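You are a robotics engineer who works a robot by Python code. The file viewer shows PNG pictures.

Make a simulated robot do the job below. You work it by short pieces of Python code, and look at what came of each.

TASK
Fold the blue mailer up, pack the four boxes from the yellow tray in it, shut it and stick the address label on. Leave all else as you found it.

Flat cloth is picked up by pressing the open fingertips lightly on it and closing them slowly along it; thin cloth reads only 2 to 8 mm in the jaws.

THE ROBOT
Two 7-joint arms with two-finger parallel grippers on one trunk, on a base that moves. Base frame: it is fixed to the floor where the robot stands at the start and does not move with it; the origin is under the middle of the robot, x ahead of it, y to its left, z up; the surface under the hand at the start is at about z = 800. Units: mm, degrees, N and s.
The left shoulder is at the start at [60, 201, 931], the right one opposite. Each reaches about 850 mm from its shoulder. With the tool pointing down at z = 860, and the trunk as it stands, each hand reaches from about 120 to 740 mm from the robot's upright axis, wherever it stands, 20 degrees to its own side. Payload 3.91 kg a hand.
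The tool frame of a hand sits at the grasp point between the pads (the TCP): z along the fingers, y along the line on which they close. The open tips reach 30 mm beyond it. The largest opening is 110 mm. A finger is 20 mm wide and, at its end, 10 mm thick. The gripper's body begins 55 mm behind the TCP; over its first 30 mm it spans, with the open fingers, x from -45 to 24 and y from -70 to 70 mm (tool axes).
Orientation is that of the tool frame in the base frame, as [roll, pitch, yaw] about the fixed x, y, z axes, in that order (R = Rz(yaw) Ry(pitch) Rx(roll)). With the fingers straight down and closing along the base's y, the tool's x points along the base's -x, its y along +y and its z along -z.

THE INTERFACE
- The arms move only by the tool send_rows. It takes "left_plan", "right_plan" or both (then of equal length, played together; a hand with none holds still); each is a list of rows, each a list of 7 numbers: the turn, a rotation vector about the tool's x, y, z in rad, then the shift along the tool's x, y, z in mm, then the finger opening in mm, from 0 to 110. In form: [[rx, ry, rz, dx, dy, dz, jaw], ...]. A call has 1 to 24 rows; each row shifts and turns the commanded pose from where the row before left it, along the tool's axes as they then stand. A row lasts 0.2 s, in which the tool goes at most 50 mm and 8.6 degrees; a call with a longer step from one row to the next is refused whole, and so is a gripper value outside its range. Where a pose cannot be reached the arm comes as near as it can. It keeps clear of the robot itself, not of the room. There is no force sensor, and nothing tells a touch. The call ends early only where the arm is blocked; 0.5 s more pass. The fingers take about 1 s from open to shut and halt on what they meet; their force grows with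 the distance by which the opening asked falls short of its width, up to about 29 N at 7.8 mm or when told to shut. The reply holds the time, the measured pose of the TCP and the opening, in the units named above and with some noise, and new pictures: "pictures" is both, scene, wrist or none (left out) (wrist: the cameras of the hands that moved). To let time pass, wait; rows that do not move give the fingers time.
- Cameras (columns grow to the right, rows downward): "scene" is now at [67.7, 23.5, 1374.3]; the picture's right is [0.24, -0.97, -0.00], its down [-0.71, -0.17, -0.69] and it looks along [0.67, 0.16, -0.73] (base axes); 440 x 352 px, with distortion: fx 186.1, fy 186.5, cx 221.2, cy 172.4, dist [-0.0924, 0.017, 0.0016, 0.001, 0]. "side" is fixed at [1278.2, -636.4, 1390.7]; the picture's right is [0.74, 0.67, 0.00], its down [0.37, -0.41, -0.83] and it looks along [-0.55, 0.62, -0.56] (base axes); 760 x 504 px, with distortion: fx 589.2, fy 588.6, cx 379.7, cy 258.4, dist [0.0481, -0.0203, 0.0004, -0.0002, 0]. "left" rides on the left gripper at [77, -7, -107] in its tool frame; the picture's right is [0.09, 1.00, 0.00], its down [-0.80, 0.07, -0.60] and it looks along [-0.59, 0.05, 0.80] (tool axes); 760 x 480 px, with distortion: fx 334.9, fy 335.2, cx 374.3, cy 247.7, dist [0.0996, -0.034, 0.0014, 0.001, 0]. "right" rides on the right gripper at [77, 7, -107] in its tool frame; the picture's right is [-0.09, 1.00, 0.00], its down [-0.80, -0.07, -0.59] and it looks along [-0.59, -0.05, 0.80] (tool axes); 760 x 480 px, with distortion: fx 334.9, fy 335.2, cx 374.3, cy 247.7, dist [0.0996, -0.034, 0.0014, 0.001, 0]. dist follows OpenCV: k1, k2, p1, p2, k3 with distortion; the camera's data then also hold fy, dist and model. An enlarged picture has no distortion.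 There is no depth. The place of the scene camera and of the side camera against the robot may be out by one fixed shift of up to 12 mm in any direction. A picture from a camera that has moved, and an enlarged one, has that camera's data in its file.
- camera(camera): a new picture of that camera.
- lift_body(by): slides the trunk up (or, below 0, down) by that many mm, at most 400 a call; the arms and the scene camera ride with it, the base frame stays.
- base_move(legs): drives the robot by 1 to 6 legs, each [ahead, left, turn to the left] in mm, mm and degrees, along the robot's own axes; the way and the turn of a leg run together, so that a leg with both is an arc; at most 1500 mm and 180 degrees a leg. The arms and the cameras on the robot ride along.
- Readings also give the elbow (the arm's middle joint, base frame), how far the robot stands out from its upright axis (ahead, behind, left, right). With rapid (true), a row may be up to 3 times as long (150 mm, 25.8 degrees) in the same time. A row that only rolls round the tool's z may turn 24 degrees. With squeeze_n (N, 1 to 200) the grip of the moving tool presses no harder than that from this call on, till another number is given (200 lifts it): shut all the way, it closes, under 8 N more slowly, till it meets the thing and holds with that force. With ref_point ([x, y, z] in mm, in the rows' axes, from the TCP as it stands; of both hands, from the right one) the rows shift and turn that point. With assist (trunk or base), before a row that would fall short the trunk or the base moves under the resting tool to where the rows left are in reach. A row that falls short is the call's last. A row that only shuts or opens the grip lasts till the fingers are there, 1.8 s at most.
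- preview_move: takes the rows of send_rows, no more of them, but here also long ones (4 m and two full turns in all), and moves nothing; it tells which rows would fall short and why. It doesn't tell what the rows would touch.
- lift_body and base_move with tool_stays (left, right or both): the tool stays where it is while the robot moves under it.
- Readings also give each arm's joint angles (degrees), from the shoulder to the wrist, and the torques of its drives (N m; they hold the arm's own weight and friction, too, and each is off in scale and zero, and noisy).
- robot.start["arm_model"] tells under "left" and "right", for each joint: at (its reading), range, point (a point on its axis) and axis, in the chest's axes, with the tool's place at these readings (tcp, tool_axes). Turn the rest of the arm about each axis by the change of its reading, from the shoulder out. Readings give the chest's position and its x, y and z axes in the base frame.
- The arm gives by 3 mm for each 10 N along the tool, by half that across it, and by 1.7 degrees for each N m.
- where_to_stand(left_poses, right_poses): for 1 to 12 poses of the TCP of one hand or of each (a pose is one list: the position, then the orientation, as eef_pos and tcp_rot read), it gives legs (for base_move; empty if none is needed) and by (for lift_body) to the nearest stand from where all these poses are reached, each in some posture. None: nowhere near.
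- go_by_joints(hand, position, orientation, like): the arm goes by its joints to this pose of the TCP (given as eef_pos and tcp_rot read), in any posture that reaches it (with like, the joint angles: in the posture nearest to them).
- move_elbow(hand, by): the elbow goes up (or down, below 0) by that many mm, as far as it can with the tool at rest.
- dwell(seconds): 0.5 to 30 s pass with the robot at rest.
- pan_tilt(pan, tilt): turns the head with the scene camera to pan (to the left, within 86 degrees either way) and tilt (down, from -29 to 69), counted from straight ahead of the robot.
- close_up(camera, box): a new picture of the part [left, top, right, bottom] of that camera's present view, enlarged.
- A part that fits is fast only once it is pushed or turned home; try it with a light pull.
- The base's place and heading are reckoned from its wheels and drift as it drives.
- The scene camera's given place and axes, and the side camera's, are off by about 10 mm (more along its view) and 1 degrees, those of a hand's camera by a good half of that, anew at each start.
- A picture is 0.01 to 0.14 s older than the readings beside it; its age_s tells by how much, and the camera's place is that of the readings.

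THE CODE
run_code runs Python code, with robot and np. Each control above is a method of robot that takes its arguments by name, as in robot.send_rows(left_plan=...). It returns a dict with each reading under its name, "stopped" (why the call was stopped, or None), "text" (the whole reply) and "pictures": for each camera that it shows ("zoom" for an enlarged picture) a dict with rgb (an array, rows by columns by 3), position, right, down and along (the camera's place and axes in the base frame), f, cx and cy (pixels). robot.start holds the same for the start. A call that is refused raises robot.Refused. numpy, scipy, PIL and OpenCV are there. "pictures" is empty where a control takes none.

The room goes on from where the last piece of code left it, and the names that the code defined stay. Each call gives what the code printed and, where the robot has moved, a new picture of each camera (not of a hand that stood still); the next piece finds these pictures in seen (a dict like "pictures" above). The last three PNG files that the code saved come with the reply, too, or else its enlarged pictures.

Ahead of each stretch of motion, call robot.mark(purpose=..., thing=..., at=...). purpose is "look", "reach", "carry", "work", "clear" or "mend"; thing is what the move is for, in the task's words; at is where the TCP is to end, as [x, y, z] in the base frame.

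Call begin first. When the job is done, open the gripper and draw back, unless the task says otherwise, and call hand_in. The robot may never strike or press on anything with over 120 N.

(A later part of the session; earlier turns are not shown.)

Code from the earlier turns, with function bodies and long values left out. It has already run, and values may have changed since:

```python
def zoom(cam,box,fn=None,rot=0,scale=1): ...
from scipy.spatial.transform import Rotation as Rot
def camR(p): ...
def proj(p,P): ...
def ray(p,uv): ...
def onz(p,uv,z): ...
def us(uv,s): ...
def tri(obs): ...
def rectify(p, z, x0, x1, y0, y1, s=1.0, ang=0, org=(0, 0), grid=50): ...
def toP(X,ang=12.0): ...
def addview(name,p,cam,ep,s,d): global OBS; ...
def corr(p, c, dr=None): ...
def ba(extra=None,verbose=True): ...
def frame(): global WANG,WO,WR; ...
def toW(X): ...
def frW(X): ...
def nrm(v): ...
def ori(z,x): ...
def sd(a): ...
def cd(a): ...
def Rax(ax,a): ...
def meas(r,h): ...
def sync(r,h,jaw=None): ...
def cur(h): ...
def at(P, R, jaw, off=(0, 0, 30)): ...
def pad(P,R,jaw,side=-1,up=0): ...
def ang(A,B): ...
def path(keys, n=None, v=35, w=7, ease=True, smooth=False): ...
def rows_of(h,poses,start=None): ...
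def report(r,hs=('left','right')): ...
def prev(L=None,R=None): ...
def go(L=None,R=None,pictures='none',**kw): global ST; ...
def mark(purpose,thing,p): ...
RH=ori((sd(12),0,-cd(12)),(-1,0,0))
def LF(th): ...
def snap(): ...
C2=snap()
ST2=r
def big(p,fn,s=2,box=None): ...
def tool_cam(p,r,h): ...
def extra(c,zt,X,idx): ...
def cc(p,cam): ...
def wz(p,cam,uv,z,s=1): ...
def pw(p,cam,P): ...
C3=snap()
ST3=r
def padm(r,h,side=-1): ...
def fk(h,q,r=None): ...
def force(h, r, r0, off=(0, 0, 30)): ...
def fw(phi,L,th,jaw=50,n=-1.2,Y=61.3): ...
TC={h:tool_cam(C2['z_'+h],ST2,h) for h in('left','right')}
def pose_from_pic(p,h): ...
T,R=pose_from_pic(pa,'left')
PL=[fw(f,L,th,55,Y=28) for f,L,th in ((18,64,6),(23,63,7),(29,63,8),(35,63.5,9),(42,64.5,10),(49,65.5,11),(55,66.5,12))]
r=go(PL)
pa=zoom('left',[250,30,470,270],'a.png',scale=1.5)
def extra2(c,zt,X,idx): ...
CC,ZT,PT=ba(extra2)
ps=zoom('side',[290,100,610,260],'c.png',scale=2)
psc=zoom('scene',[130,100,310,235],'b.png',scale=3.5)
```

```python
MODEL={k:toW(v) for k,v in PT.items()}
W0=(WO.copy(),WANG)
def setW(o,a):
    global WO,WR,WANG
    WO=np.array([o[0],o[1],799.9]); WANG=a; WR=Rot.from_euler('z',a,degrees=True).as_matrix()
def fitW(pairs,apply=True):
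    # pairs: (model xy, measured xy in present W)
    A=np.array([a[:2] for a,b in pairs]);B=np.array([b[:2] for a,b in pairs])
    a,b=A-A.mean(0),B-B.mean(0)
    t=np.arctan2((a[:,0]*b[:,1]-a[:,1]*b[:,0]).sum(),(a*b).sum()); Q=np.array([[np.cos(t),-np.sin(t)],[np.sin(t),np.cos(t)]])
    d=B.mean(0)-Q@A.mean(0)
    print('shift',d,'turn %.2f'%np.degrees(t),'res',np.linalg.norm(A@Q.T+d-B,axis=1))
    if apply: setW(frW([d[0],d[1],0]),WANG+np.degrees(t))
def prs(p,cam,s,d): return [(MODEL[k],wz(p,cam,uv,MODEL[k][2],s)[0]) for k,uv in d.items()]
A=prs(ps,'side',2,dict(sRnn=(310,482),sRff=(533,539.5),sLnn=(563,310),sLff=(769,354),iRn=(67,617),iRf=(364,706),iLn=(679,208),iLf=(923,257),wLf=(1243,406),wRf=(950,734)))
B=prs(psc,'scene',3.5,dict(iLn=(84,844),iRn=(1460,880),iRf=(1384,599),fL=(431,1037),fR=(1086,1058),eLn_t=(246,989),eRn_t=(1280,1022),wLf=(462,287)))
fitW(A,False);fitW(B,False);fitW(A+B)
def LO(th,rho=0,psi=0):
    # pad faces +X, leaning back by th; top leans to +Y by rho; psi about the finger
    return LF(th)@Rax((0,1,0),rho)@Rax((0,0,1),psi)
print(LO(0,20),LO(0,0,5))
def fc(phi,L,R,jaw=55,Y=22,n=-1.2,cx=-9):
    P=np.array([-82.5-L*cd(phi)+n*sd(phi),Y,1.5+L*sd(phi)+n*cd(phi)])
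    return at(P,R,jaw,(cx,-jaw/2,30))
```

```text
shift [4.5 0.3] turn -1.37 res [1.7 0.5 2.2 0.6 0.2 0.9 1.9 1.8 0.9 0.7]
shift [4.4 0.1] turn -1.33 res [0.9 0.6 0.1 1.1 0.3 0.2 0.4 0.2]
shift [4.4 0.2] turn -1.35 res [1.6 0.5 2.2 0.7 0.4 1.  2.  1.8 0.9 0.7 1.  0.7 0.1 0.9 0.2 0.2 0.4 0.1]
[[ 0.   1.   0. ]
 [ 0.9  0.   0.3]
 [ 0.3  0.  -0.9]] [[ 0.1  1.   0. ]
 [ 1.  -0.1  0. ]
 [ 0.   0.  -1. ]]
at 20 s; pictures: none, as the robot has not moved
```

```python
p0,R0,j0=cur('right'); tip=p0+R0@[0,0,30]
R1=Rax((1,0,0),-1.2)@R0
PR=path([cur('right'),at(tip+[0,0,-1.5],R1,j0)],n=3,ease=False)
Ra=LO(4,0,-4)
a1=at((-161,20,14),Ra,55,(-9,-27.5,30)); a2=at((-161,20,0.3),Ra,55,(-9,-27.5,30)); g=at((-150,20,0.0),Ra,55,(-9,-27.5,30))
PL=path([cur('left'),a1,a2],n=7,smooth=True)+path([a2,g],n=3,ease=False)+[g]+[fc(f,67,Ra,Y=20) for f in (2,5,8,10.5)]
prev(PL,PR)
mark('mend','blue mailer front wall',PL[-1][0])
r=go(PL,PR); print(padm(r,'left'),force('left',r,ST3,(0,-25,30)),force('right',r,ST3))
pa=zoom('left',[250,30,470,270],'a.png',scale=1.5)
pb=zoom('side',[295,125,385,200],'b.png',scale=2)
```

```text
preview 15 every row is in reach
left tcp [-131.4   29.7   43.6] err [-7.5 -1.2 -0.7] rot err [ 0.3  0.8 -0.5] jaw 57.6 q [-24  26  15 119 -32  51 -27] tau [ -1.2 -11.4   0.   -9.4  -2.1  -1.1   0.1]
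right tcp [ -3.3 -57.4  33.6] err [ 0.8  0.8 15.3] rot err [ 1.1 -1.1 -0.3] jaw 89.8 q [-22  34   6 105 -40  45  55] tau [-0.7  3.9  0.1  5.   1.   0.8 -0.2]
t 23.6 chest z 930.2 stopped None
[-158.5   28.1   12. ] [12.3  1.8  5.6] [ -1.9   2.1 -34. ]
at 24 s; pictures: scene, left, side, a.png, b.png
```

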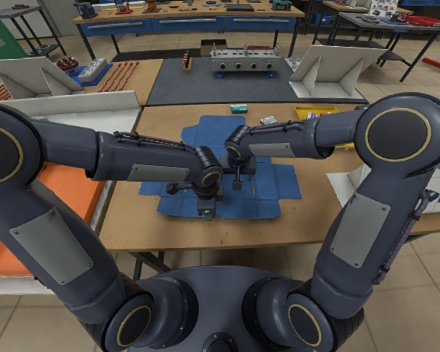

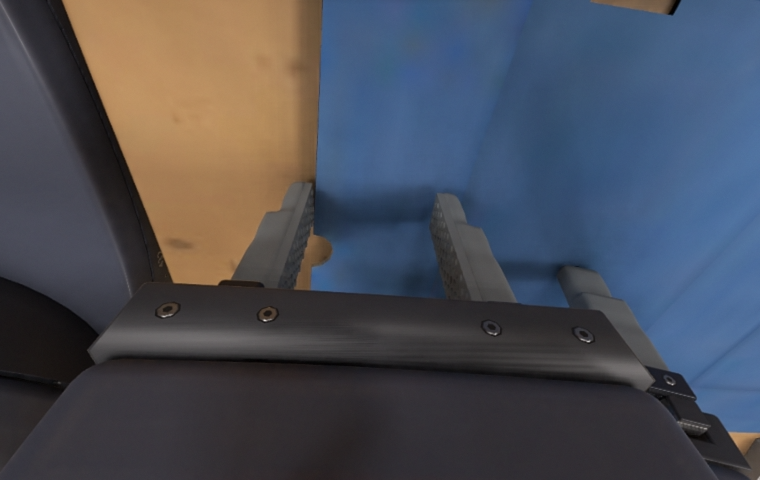

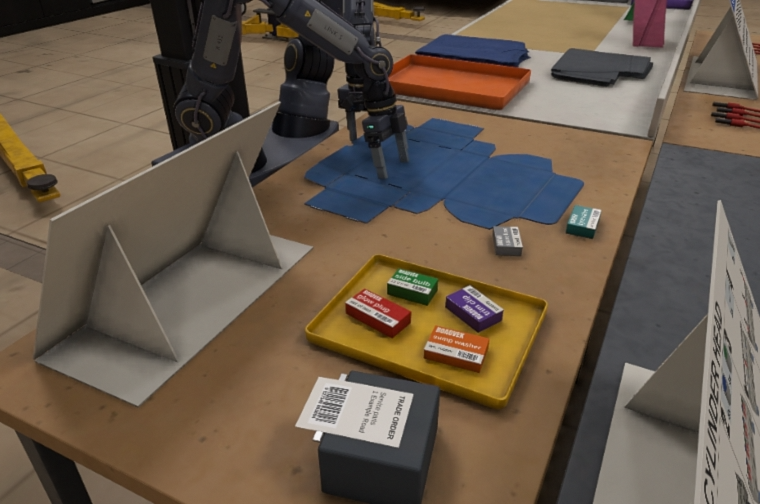

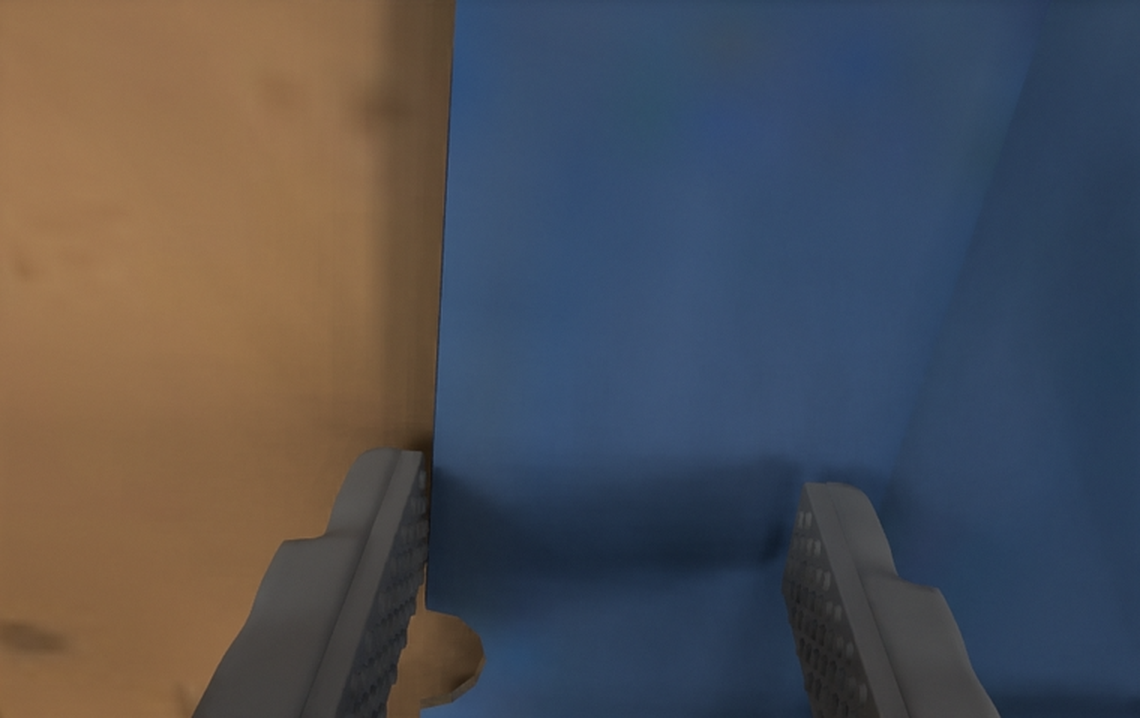

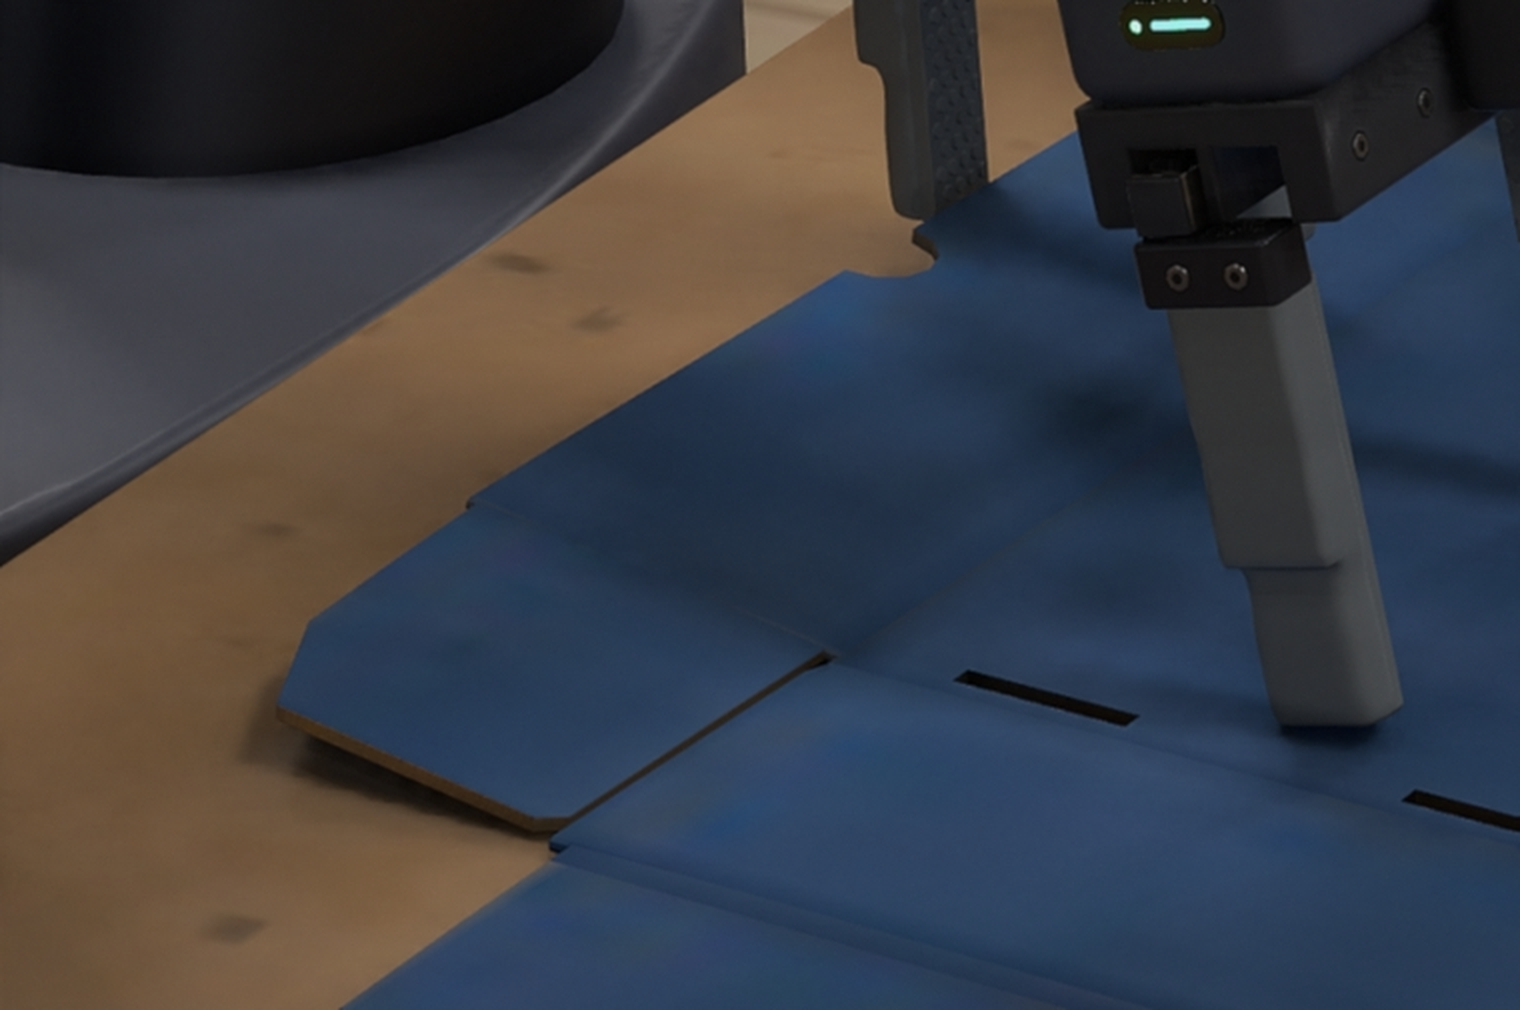

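```python
seq=[(10.5,4,-3,-4),(10.5,5,-7,-4),(10.5,6,-12,-3),(11,8,-17,-2),(11.5,11,-21,-1),(12,16,-22,0),(13,21,-22,0),(14,26,-22,0),(15,31,-22,0),(16,35,-22,0)]
PL=[fc(f,67.5,LO(t,ro,ps_),Y=20) for f,t,ro,ps_ in seq]
prev(PL)
mark('work','blue mailer front wall',PL[-1][0])
r=go(PL); print(padm(r,'left'),force('left',r,ST3,(0,-25,30)),force('right',r,ST3))
pa=zoom('left',[250,30,470,270],'a.png',scale=1.5)
pb=zoom('side',[295,125,385,200],'b.png',scale=2)
```

```text
preview 10 every row is in reach
left tcp [-139.9   40.1   54.9] err [-0.7  0.5  0.2] rot err [-0.2  0.1  0.3] jaw 55.5 q [ -40   10   -8  146 -123   11   49] tau [-1.9 -3.5  0.8 -4.1 -0.2  0.3  0. ]
right tcp [ -3.1 -57.1  33.5] err [ 1.1  1.  15.2] rot err [ 1.1 -1.  -0.3] jaw 89.8 q [-22  34   6 105 -40  45  54] tau [-0.5  4.2 -0.2  5.1  0.9  0.7 -0.1]
t 26.4 chest z 930.5 stopped None
[-146.7   28.6   16.3] [  9.9  -6.5 -17.5] [ -0.7   2.2 -35.4]
at 26 s; pictures: scene, left, side, a.png, b.png
```

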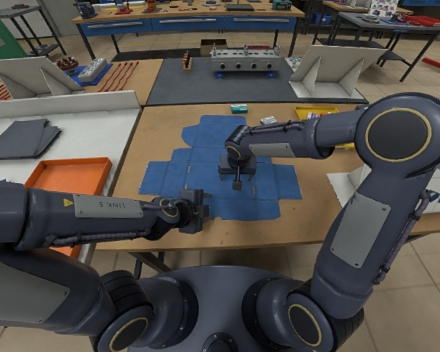

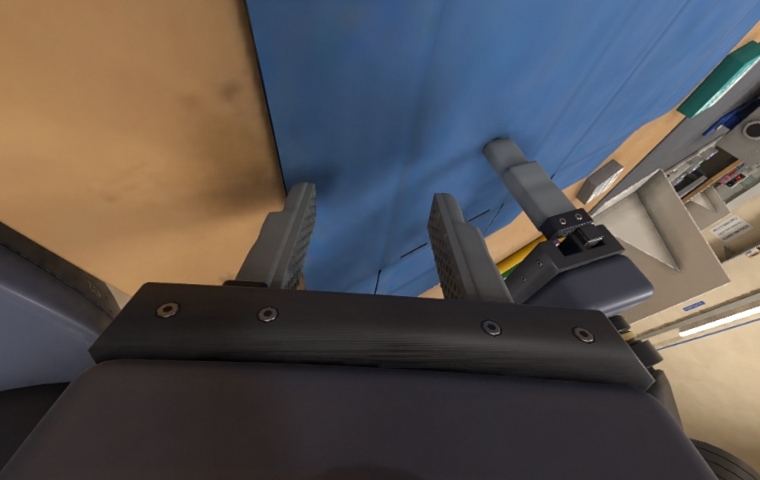

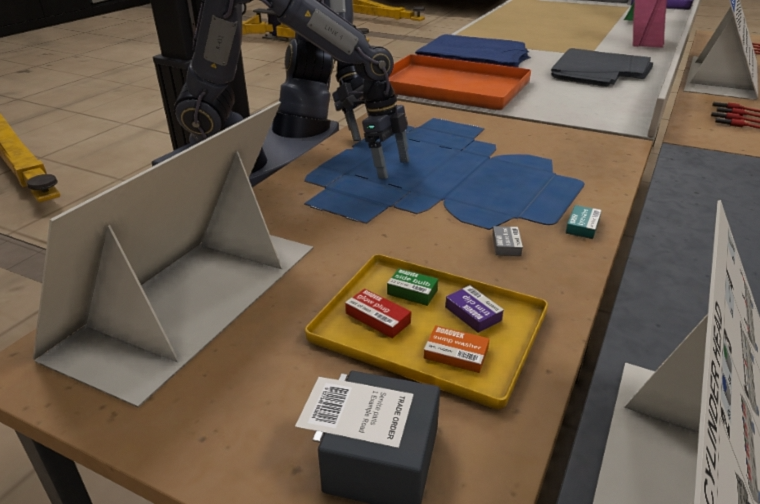

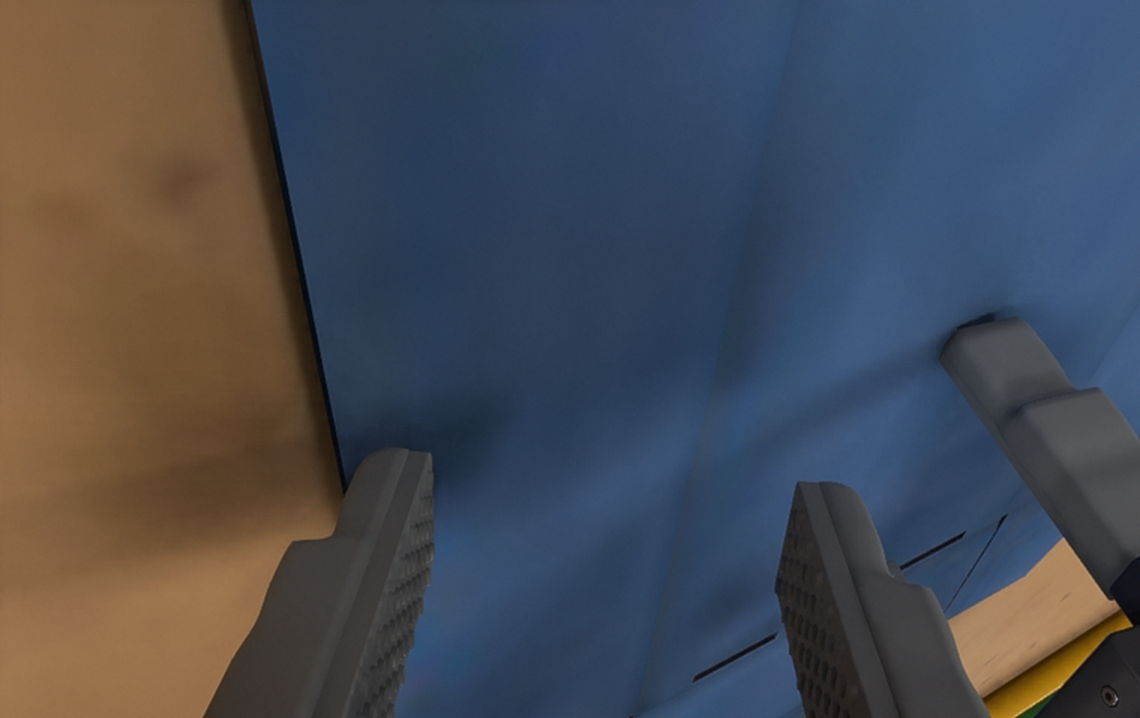

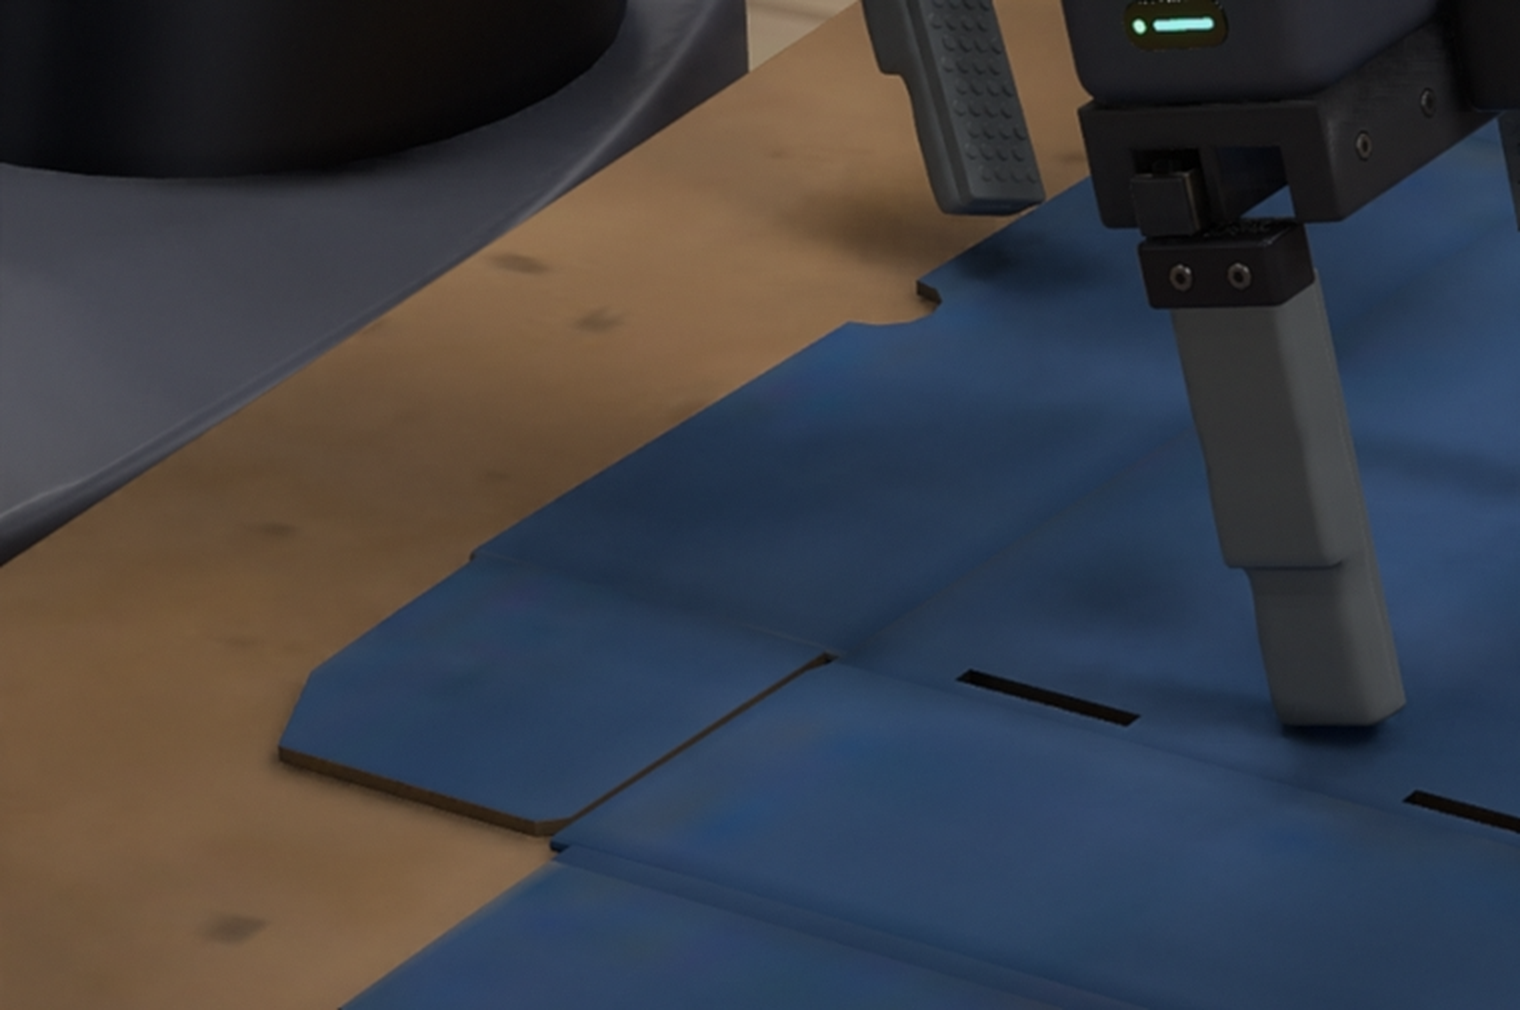

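```python
RV=ori((0,0,-1),(-1,0,0))
tipR=cur('right')[0]+cur('right')[1]@[0,0,30]
h1=at((tipR[0],tipR[1],10),RH,92); h2=at((45,-18,11),RV,110); h3=at((45,-18,-10),RV,110)
PR=path([cur('right'),h1],n=2,ease=False)+path([h1,h2],n=4,ease=False)+path([h2,h3],n=4,ease=False)
b1=pad((-164,32,16),LF(7),84); b2=pad((-160,32,0.2),LF(6),84)
PL=path([cur('left'),b1],n=9)+path([b1,b2],n=3,ease=False)
prev(PL,PR)
mark('mend','blue mailer front wall',b2[0])
r=go(PL,PR); print(padm(r,'left'),padm(r,'right',0))
ST4=r
pa=zoom('left',[250,30,470,270],'a.png',scale=1.5)
ps=zoom('side',[290,100,610,260],'c.png',scale=2)
```

```text
preview 12 every row is in reach
left tcp [-123.3   31.5   35.3] err [-1.9 -0.5  0.9] rot err [ 0.   0.3 -0. ] jaw 84.7 q [-38  26  -2 120 -27  44 -36] tau [-2.1 -7.3  0.9 -4.7 -0.4 -0.3  0. ]
right tcp [ 44.8 -16.7  32.6] err [-0.2  1.3 12.6] rot err [ 0.  -0.4  0.2] jaw 109.6 q [-19  48  10  81 -29  64  44] tau [-1.6 -2.2  0.1  0.1  0.2 -1.   0.2]
t 29.3 chest z 930.6 stopped None
[-162.4   31.6    1.2] [ 45.  -16.7   2.6]
at 29 s; pictures: scene, right, left, side, a.png, c.png
```

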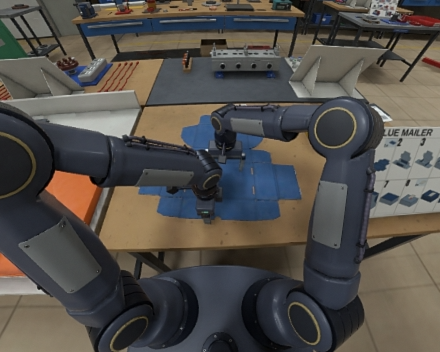

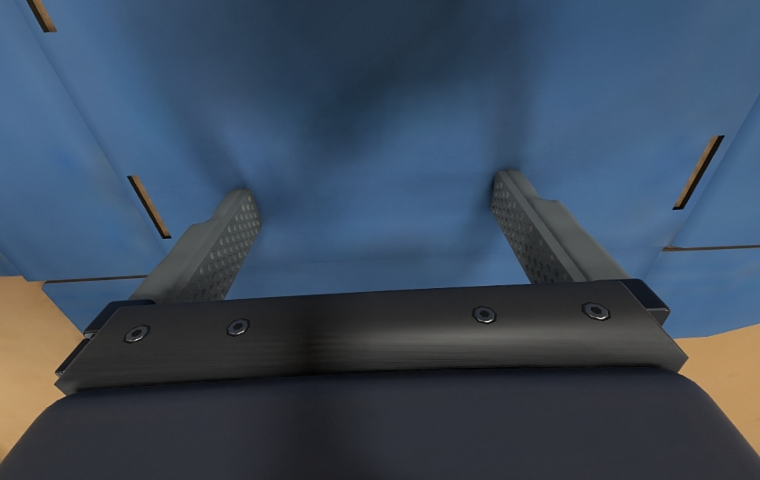

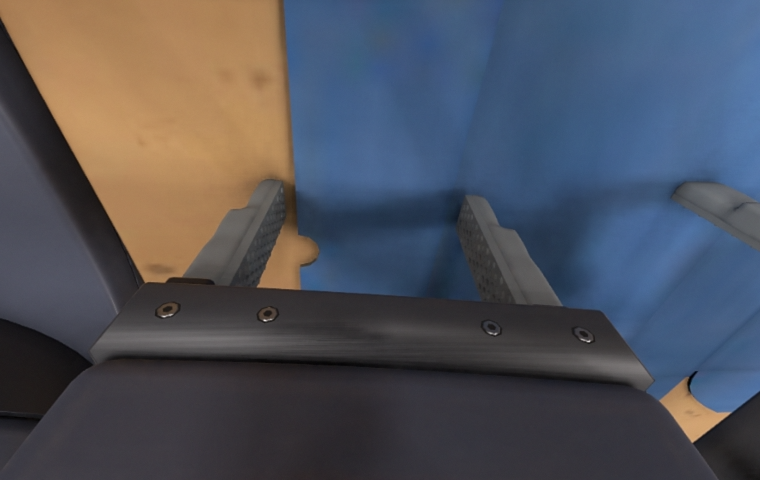

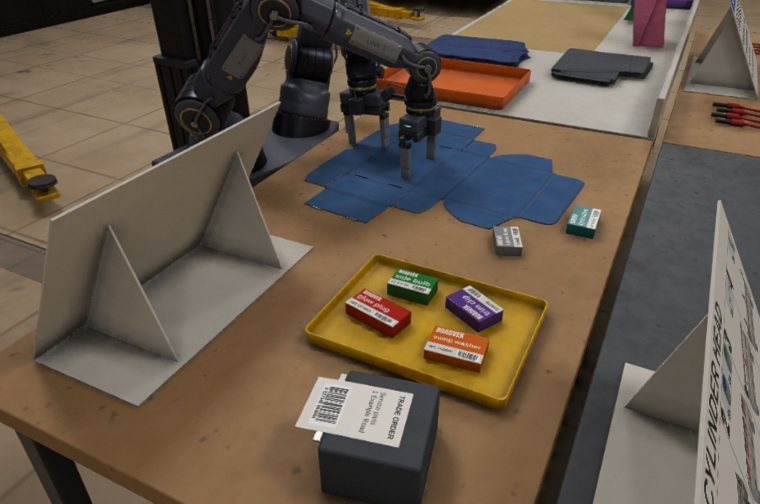

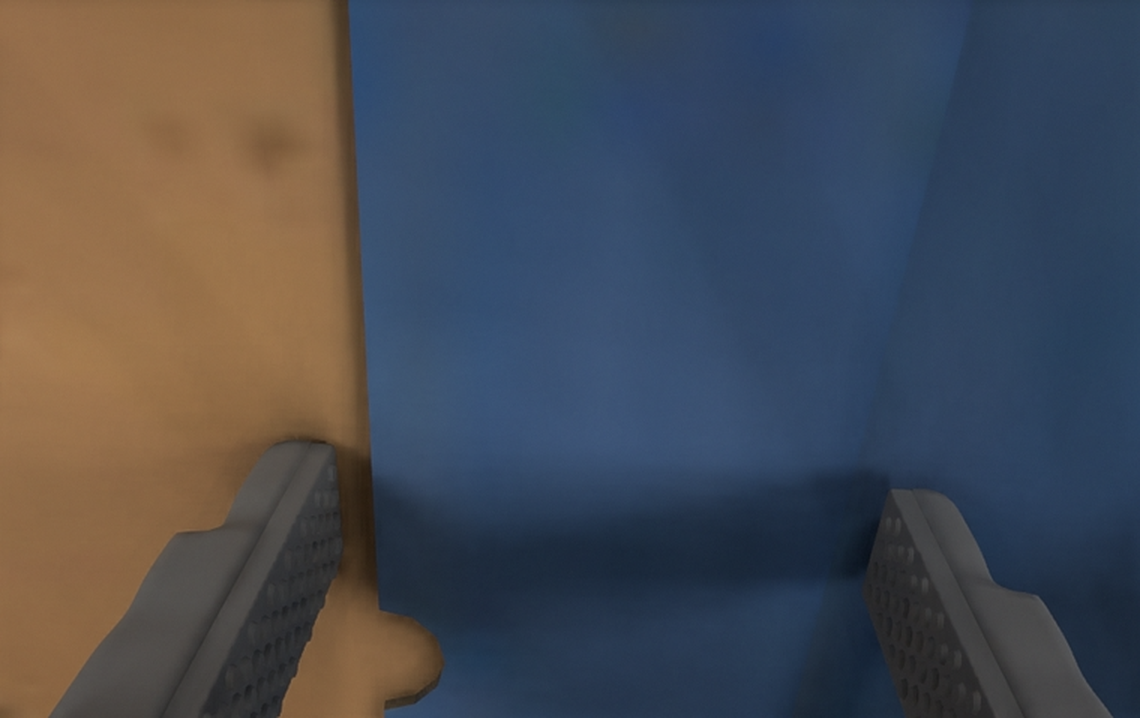

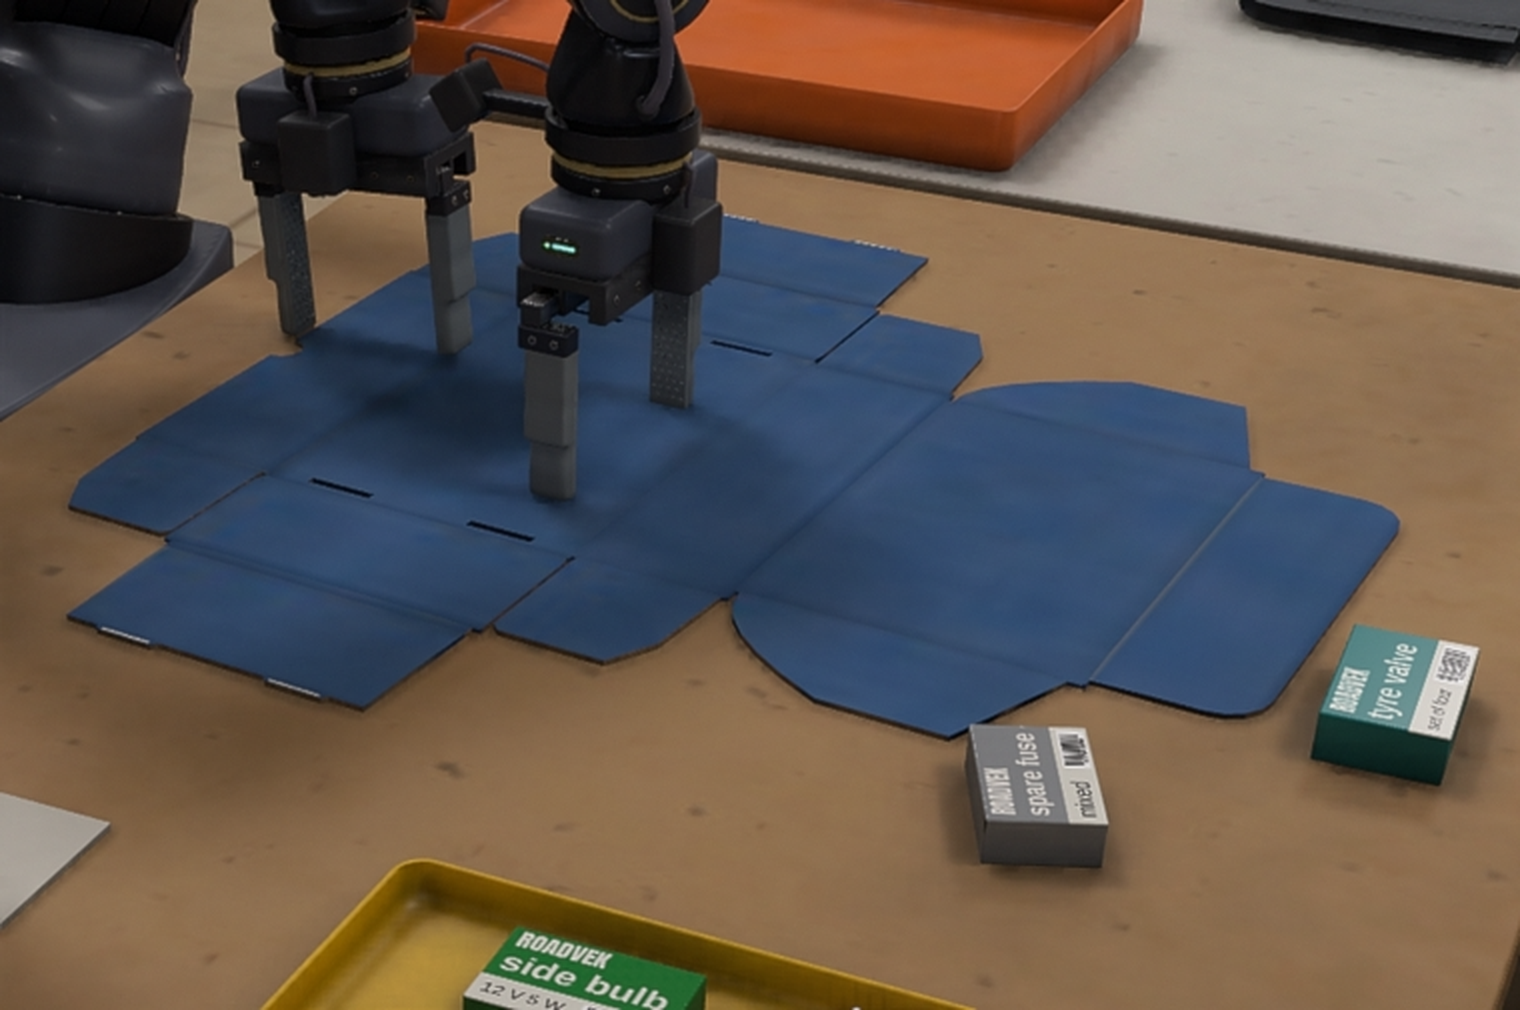

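```python
print(wz(pa,'left',[(349,5),(372,450),(379,608)],3,1.5))
fitW(prs(ps,'side',2,dict(sRnn=(312,481),sRff=(534,539),sLff=(772,354),iRn=(67,616),iRf=(362,706),iLf=(928,258),wLf=(1247,408),wRf=(948,737))))
mark('work','blue mailer front wall',pad((-154,32,0),LF(4.5),84)[0])
g=pad((-155,32,0.0),LF(4.5),84)
r=go(path([cur('left'),g],n=3,ease=False)); print(padm(r,'left'))
r=go([(g[0],g[1],0.0)],squeeze_n=10); print(padm(r,'left'),force('left',r,ST4,(0,-25,30)),force('right',r,ST4))
pa=zoom('left',[250,30,470,270],'a.png',scale=1.5)
```

```text
[[-155.2   99.6    3. ]
 [-155.4   41.7    3. ]
 [-155.7   12.5    3. ]]
shift [1.  0.6] turn -0.41 res [1.4 1.  1.2 0.3 0.5 1.8 0.9 1.9]
left tcp [-118.5   30.5   33.8] err [-3.1 -1.5  0.6] rot err [-0.1  0.5  0.1] jaw 85.4 q [-36  27  -2 118 -25  46 -39] tau [-1.8 -8.5  0.1 -5.4 -1.  -0.3 -0.1]
right tcp [ 43.9 -16.9  32.6] err [-0.2  1.3 12.6] rot err [ 0.  -0.4  0.2] jaw 109.6 q [-19  48  10  81 -29  64  44] tau [-1.6 -1.9 -0.  -0.2  0.1 -0.9  0.2]
t 30.3 chest z 930.5 stopped None
[-159.    30.3    0.9]
STOPPED stopped in row 1 (right hand): the arm was blocked; the commanded pose is now the measured one
time: 33.5
left_eef_pos: [340.6, 358.2, 832.9]
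left_tcp_rot: [177.5, -0.1, 99.7]
left_gripper_width: 65.9
left_joint angles: [-35.8, 27.1, -1.4, 118.1, -24.1, 46.9, -39.8]
left_joint torques: [-3.48, -9.14, 1.15, -4.31, -0.22, -0.17, 0.09]
left_elbow: [146.3, 504.1, 1244.4]
right_eef_pos: [513.8, 338.9, 833.4]
right_tcp_rot: [180.0, 0.3, -170.0]
right_gripper_width: 109.8
right_joint angles: [-19.1, 47.6, 9.9, 80.5, -28.3, 64.5, 43.6]
right_joint torques: [-5.35, -13.42, 2.69, -4.58, 0.0, 0.21, 0.12]
right_elbow: [341.6, 112.0, 1172.2]
left joints allow a turn about the tool's z of: [170.0, -290.0]
trunk travel left (down, up): [-375.0, 215.0]
robot x, y, heading: [11.8, 252.7, 12.0]
stands out: [563.0, 287.0, 298.0, 291.0]
chest position: [13.8, 248.5, 930.7]
chest axes: [[0.978, 0.2084, -0.0019], [-0.2084, 0.978, -0.0001], [0.0018, 0.0004, 1.0]]
head pan, tilt: [0.0, 52.1]
stopped in row 1 (right hand): the arm was blocked; the commanded pose is now the measured one
left tcp [-120.4   32.1   33. ] err [-4.9  0.1 -0.2] rot err [ 0.1  2.  -0.2] jaw 65.9 q [-36  27  -1 118 -24  47 -40] tau [-3.5 -9.1  1.1 -4.3 -0.2 -0.2  0.1]
right tcp [ 46.9 -16.8  33.5] err [ 2.8  1.5 13.5] rot err [ 0.  -0.3 -0.3] jaw 109.8 q [-19  48  10  80 -28  64  44] tau [ -5.3 -13.4   2.7  -4.6   0.    0.2   0.1]
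t 33.5 chest z 930.7 stopped stopped in row 1 (right hand): the arm was blocked; the commanded pose is now the measured one
[-152.    32.3    1.6] [-1.6 -0.2  5.3] [-3.6 -3.3 25.5]
at 34 s; pictures: scene, right, left, side, a.png
```

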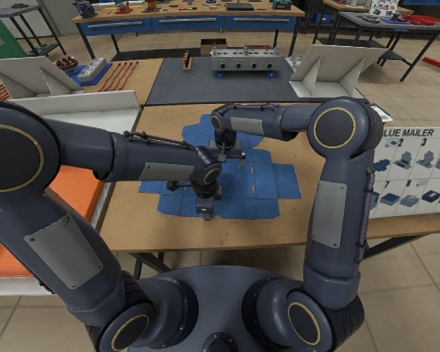

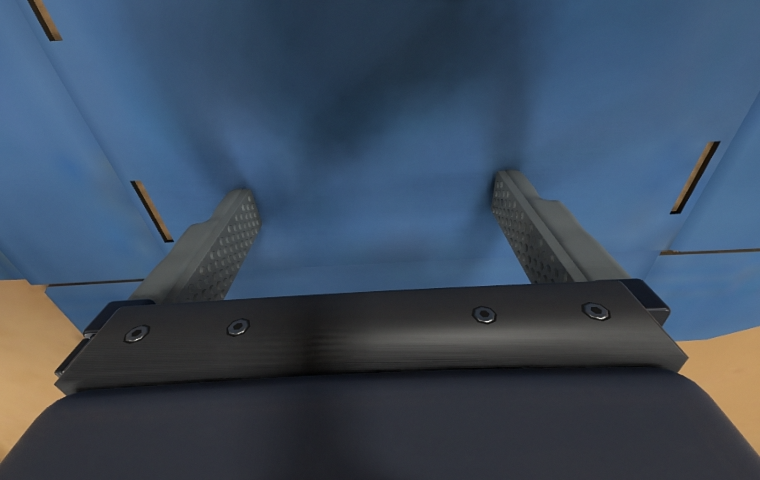

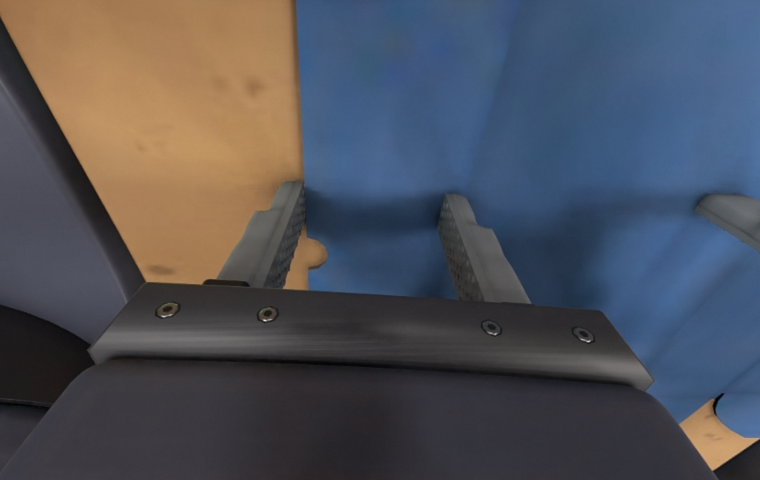

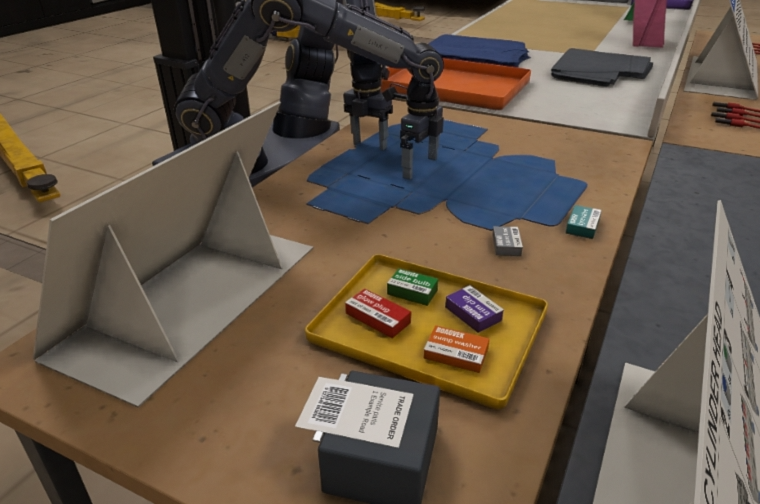

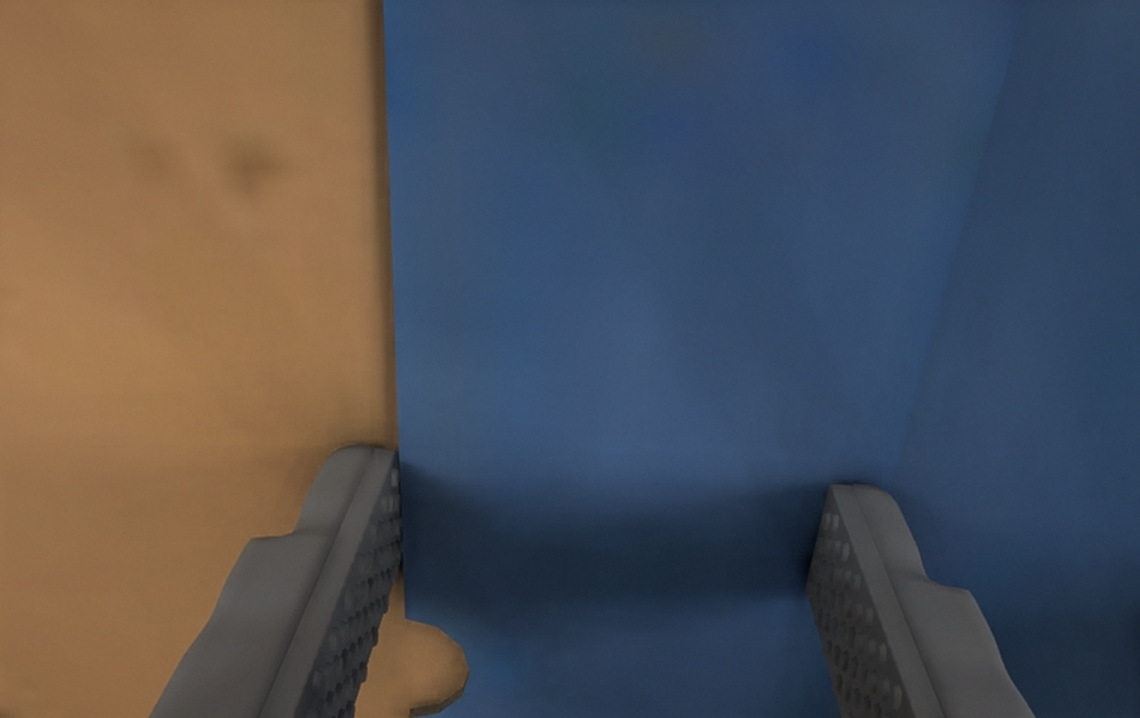

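```python
sync(r,'left',66); sync(r,'right',110)
ps=zoom('side',[290,100,610,260],None,scale=2)
e=wz(pa,'left',[(384,5),(399,450),(406,615)],3,1.5); print(e)
# follow the blank by the front edge seen from the left hand
t=np.degrees(np.arctan2(-(e[0,0]-e[2,0]),e[0,1]-e[2,1])); print(t)
fitW(prs(seen['right'],'right',1,dict(sRnf=(56,40),sRfn=(135,181),sRff=(169,242),sLfn=(716,142),sLff=(676,213))),False)
```

```text
[[-150.9  101.     3. ]
 [-151.4   43.4    3. ]
 [-151.4   13.     3. ]]
-0.3267553576479489
shift [5.7 2. ] turn -0.32 res [1.2 0.7 0.9 0.9 1.8]
at 36 s; pictures: 101_zoom.png
```

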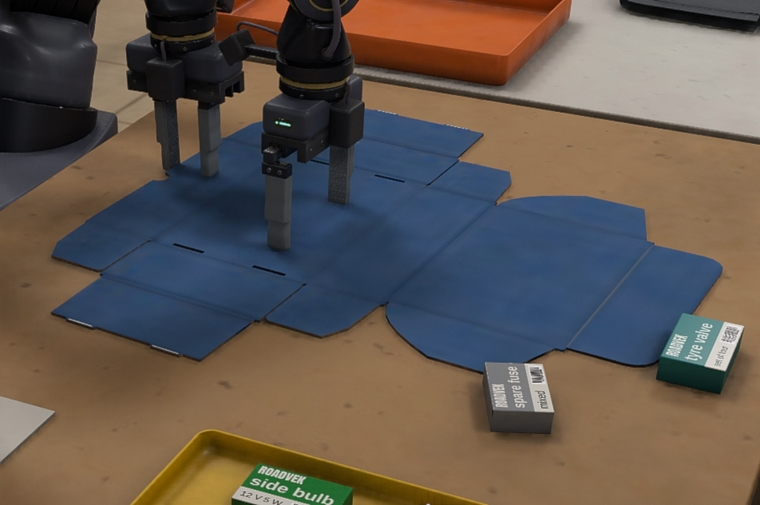

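```python
setW(frW([6.0,1.7,0]),WANG-0.32)
pR=cur('right'); tip=pR[0]+pR[1]@[0,0,30]; print(tip,cur('left'))
PR=path([pR,at((tip[0],tip[1],-7),pR[1],110)],n=4,ease=False)
g0=pad((-160,31,1.5),LF(4.5),84); g=pad((-156,31,-0.2),LF(4.5),84)
PL=path([cur('left'),g0],n=3,ease=False)+path([g0,g],n=2,ease=False)
mark('mend','blue mailer front wall',g[0])
r=go(PL,PR); print(padm(r,'left'),padm(r,'right',0)); ST5=r
pa=zoom('left',[250,30,470,270],'a.png',scale=1.5)
```

```text
[ 41.2 -18.2   3.5] (array([-126.5,   29.7,   33. ]), array([[-0.,  1.,  0.],
       [ 1.,  0.,  0.],
       [ 0.,  0., -1.]]), 66)
left tcp [-118.3   30.6   34.8] err [-1.8 -0.4  1.8] rot err [-0.   0.1  0. ] jaw 84.5 q [-36  27  -2 118 -26  46 -40] tau [-2.  -7.9  0.7 -5.1 -0.6 -0.4 -0. ]
right tcp [ 40.6 -17.6  33.3] err [-0.4  0.7 10.3] rot err [-0.1 -0.1 -0. ] jaw 109.7 q [-19  48  10  81 -28  64  44] tau [-1.4 -3.9 -0.  -0.1 -0.  -0.3  0.1]
t 37.1 chest z 931.9 stopped None
[-158.1   30.6    1.6] [ 40.8 -17.6   3.3]
at 37 s; pictures: scene, left, side, a.png
```

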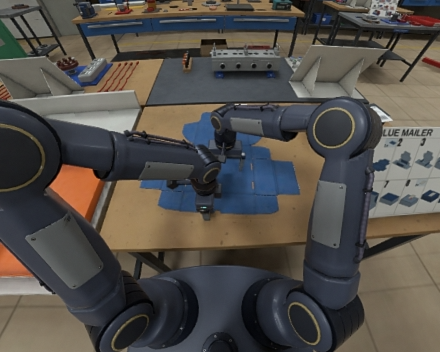

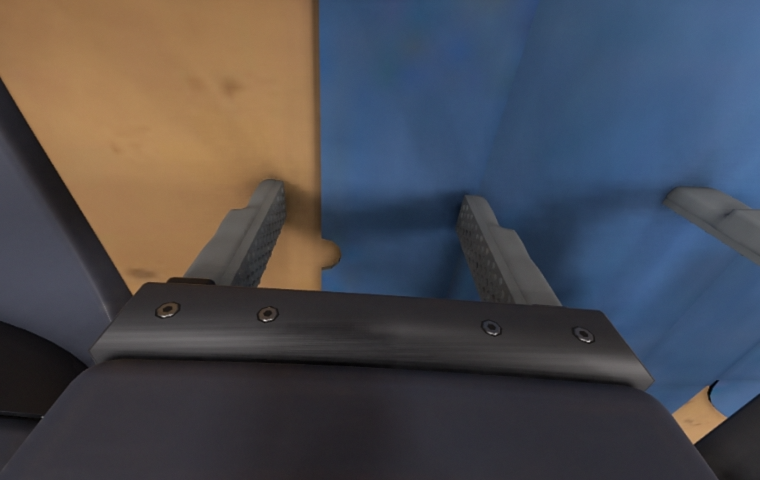

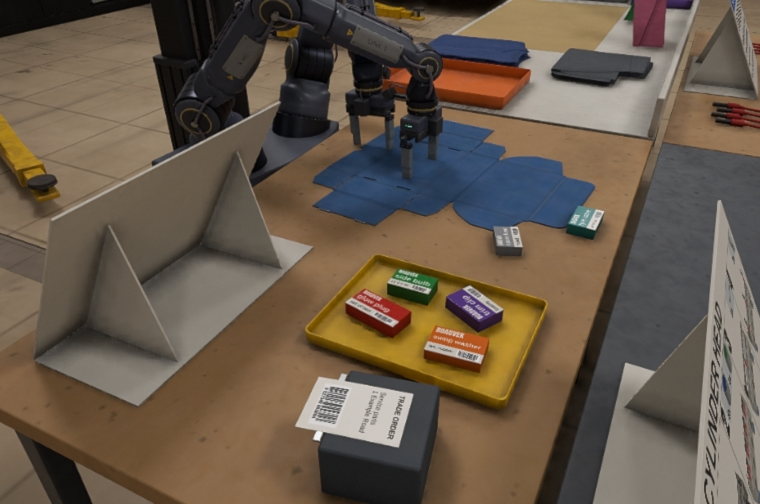

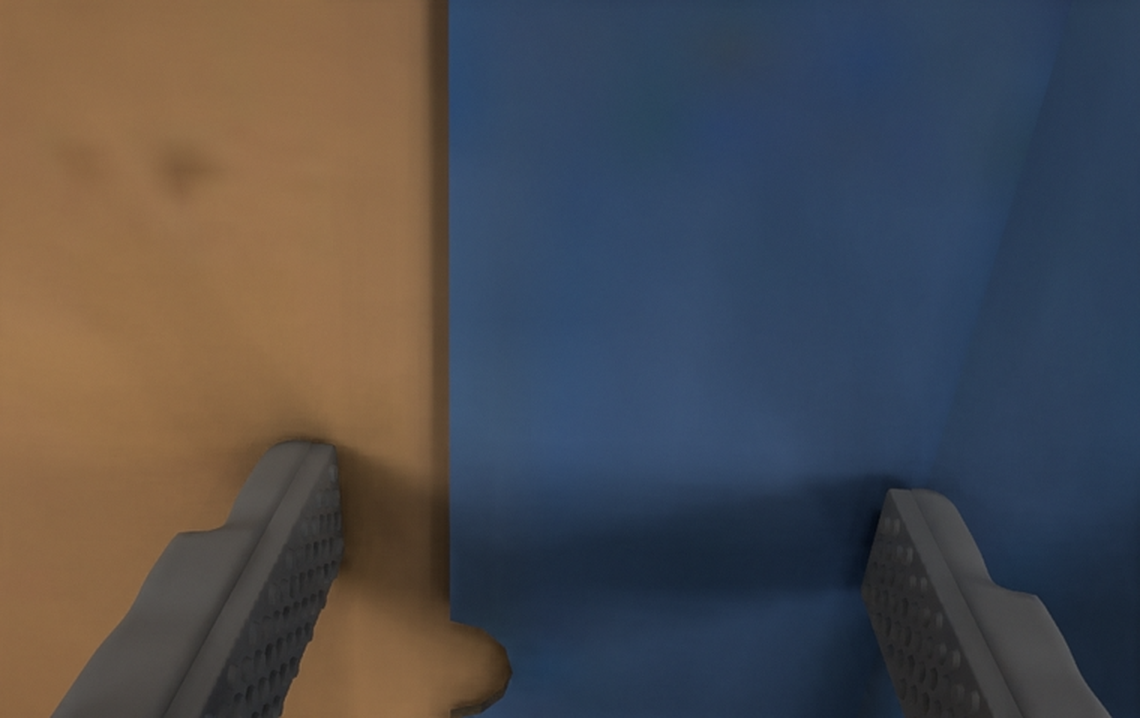

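```python
e=wz(pa,'left',[(449,5),(450,450),(451,621)],3,1.5); print(e)
pr=robot.camera(camera='right')['pictures']['right']; big(pr,'b.png')
ps=zoom('side',[290,100,610,260],'c.png',scale=2)
```

```text
[[-140.4  101.     3. ]
 [-140.6   42.8    3. ]
 [-140.7   10.8    3. ]]
at 37 s; pictures: b.png, c.png
```

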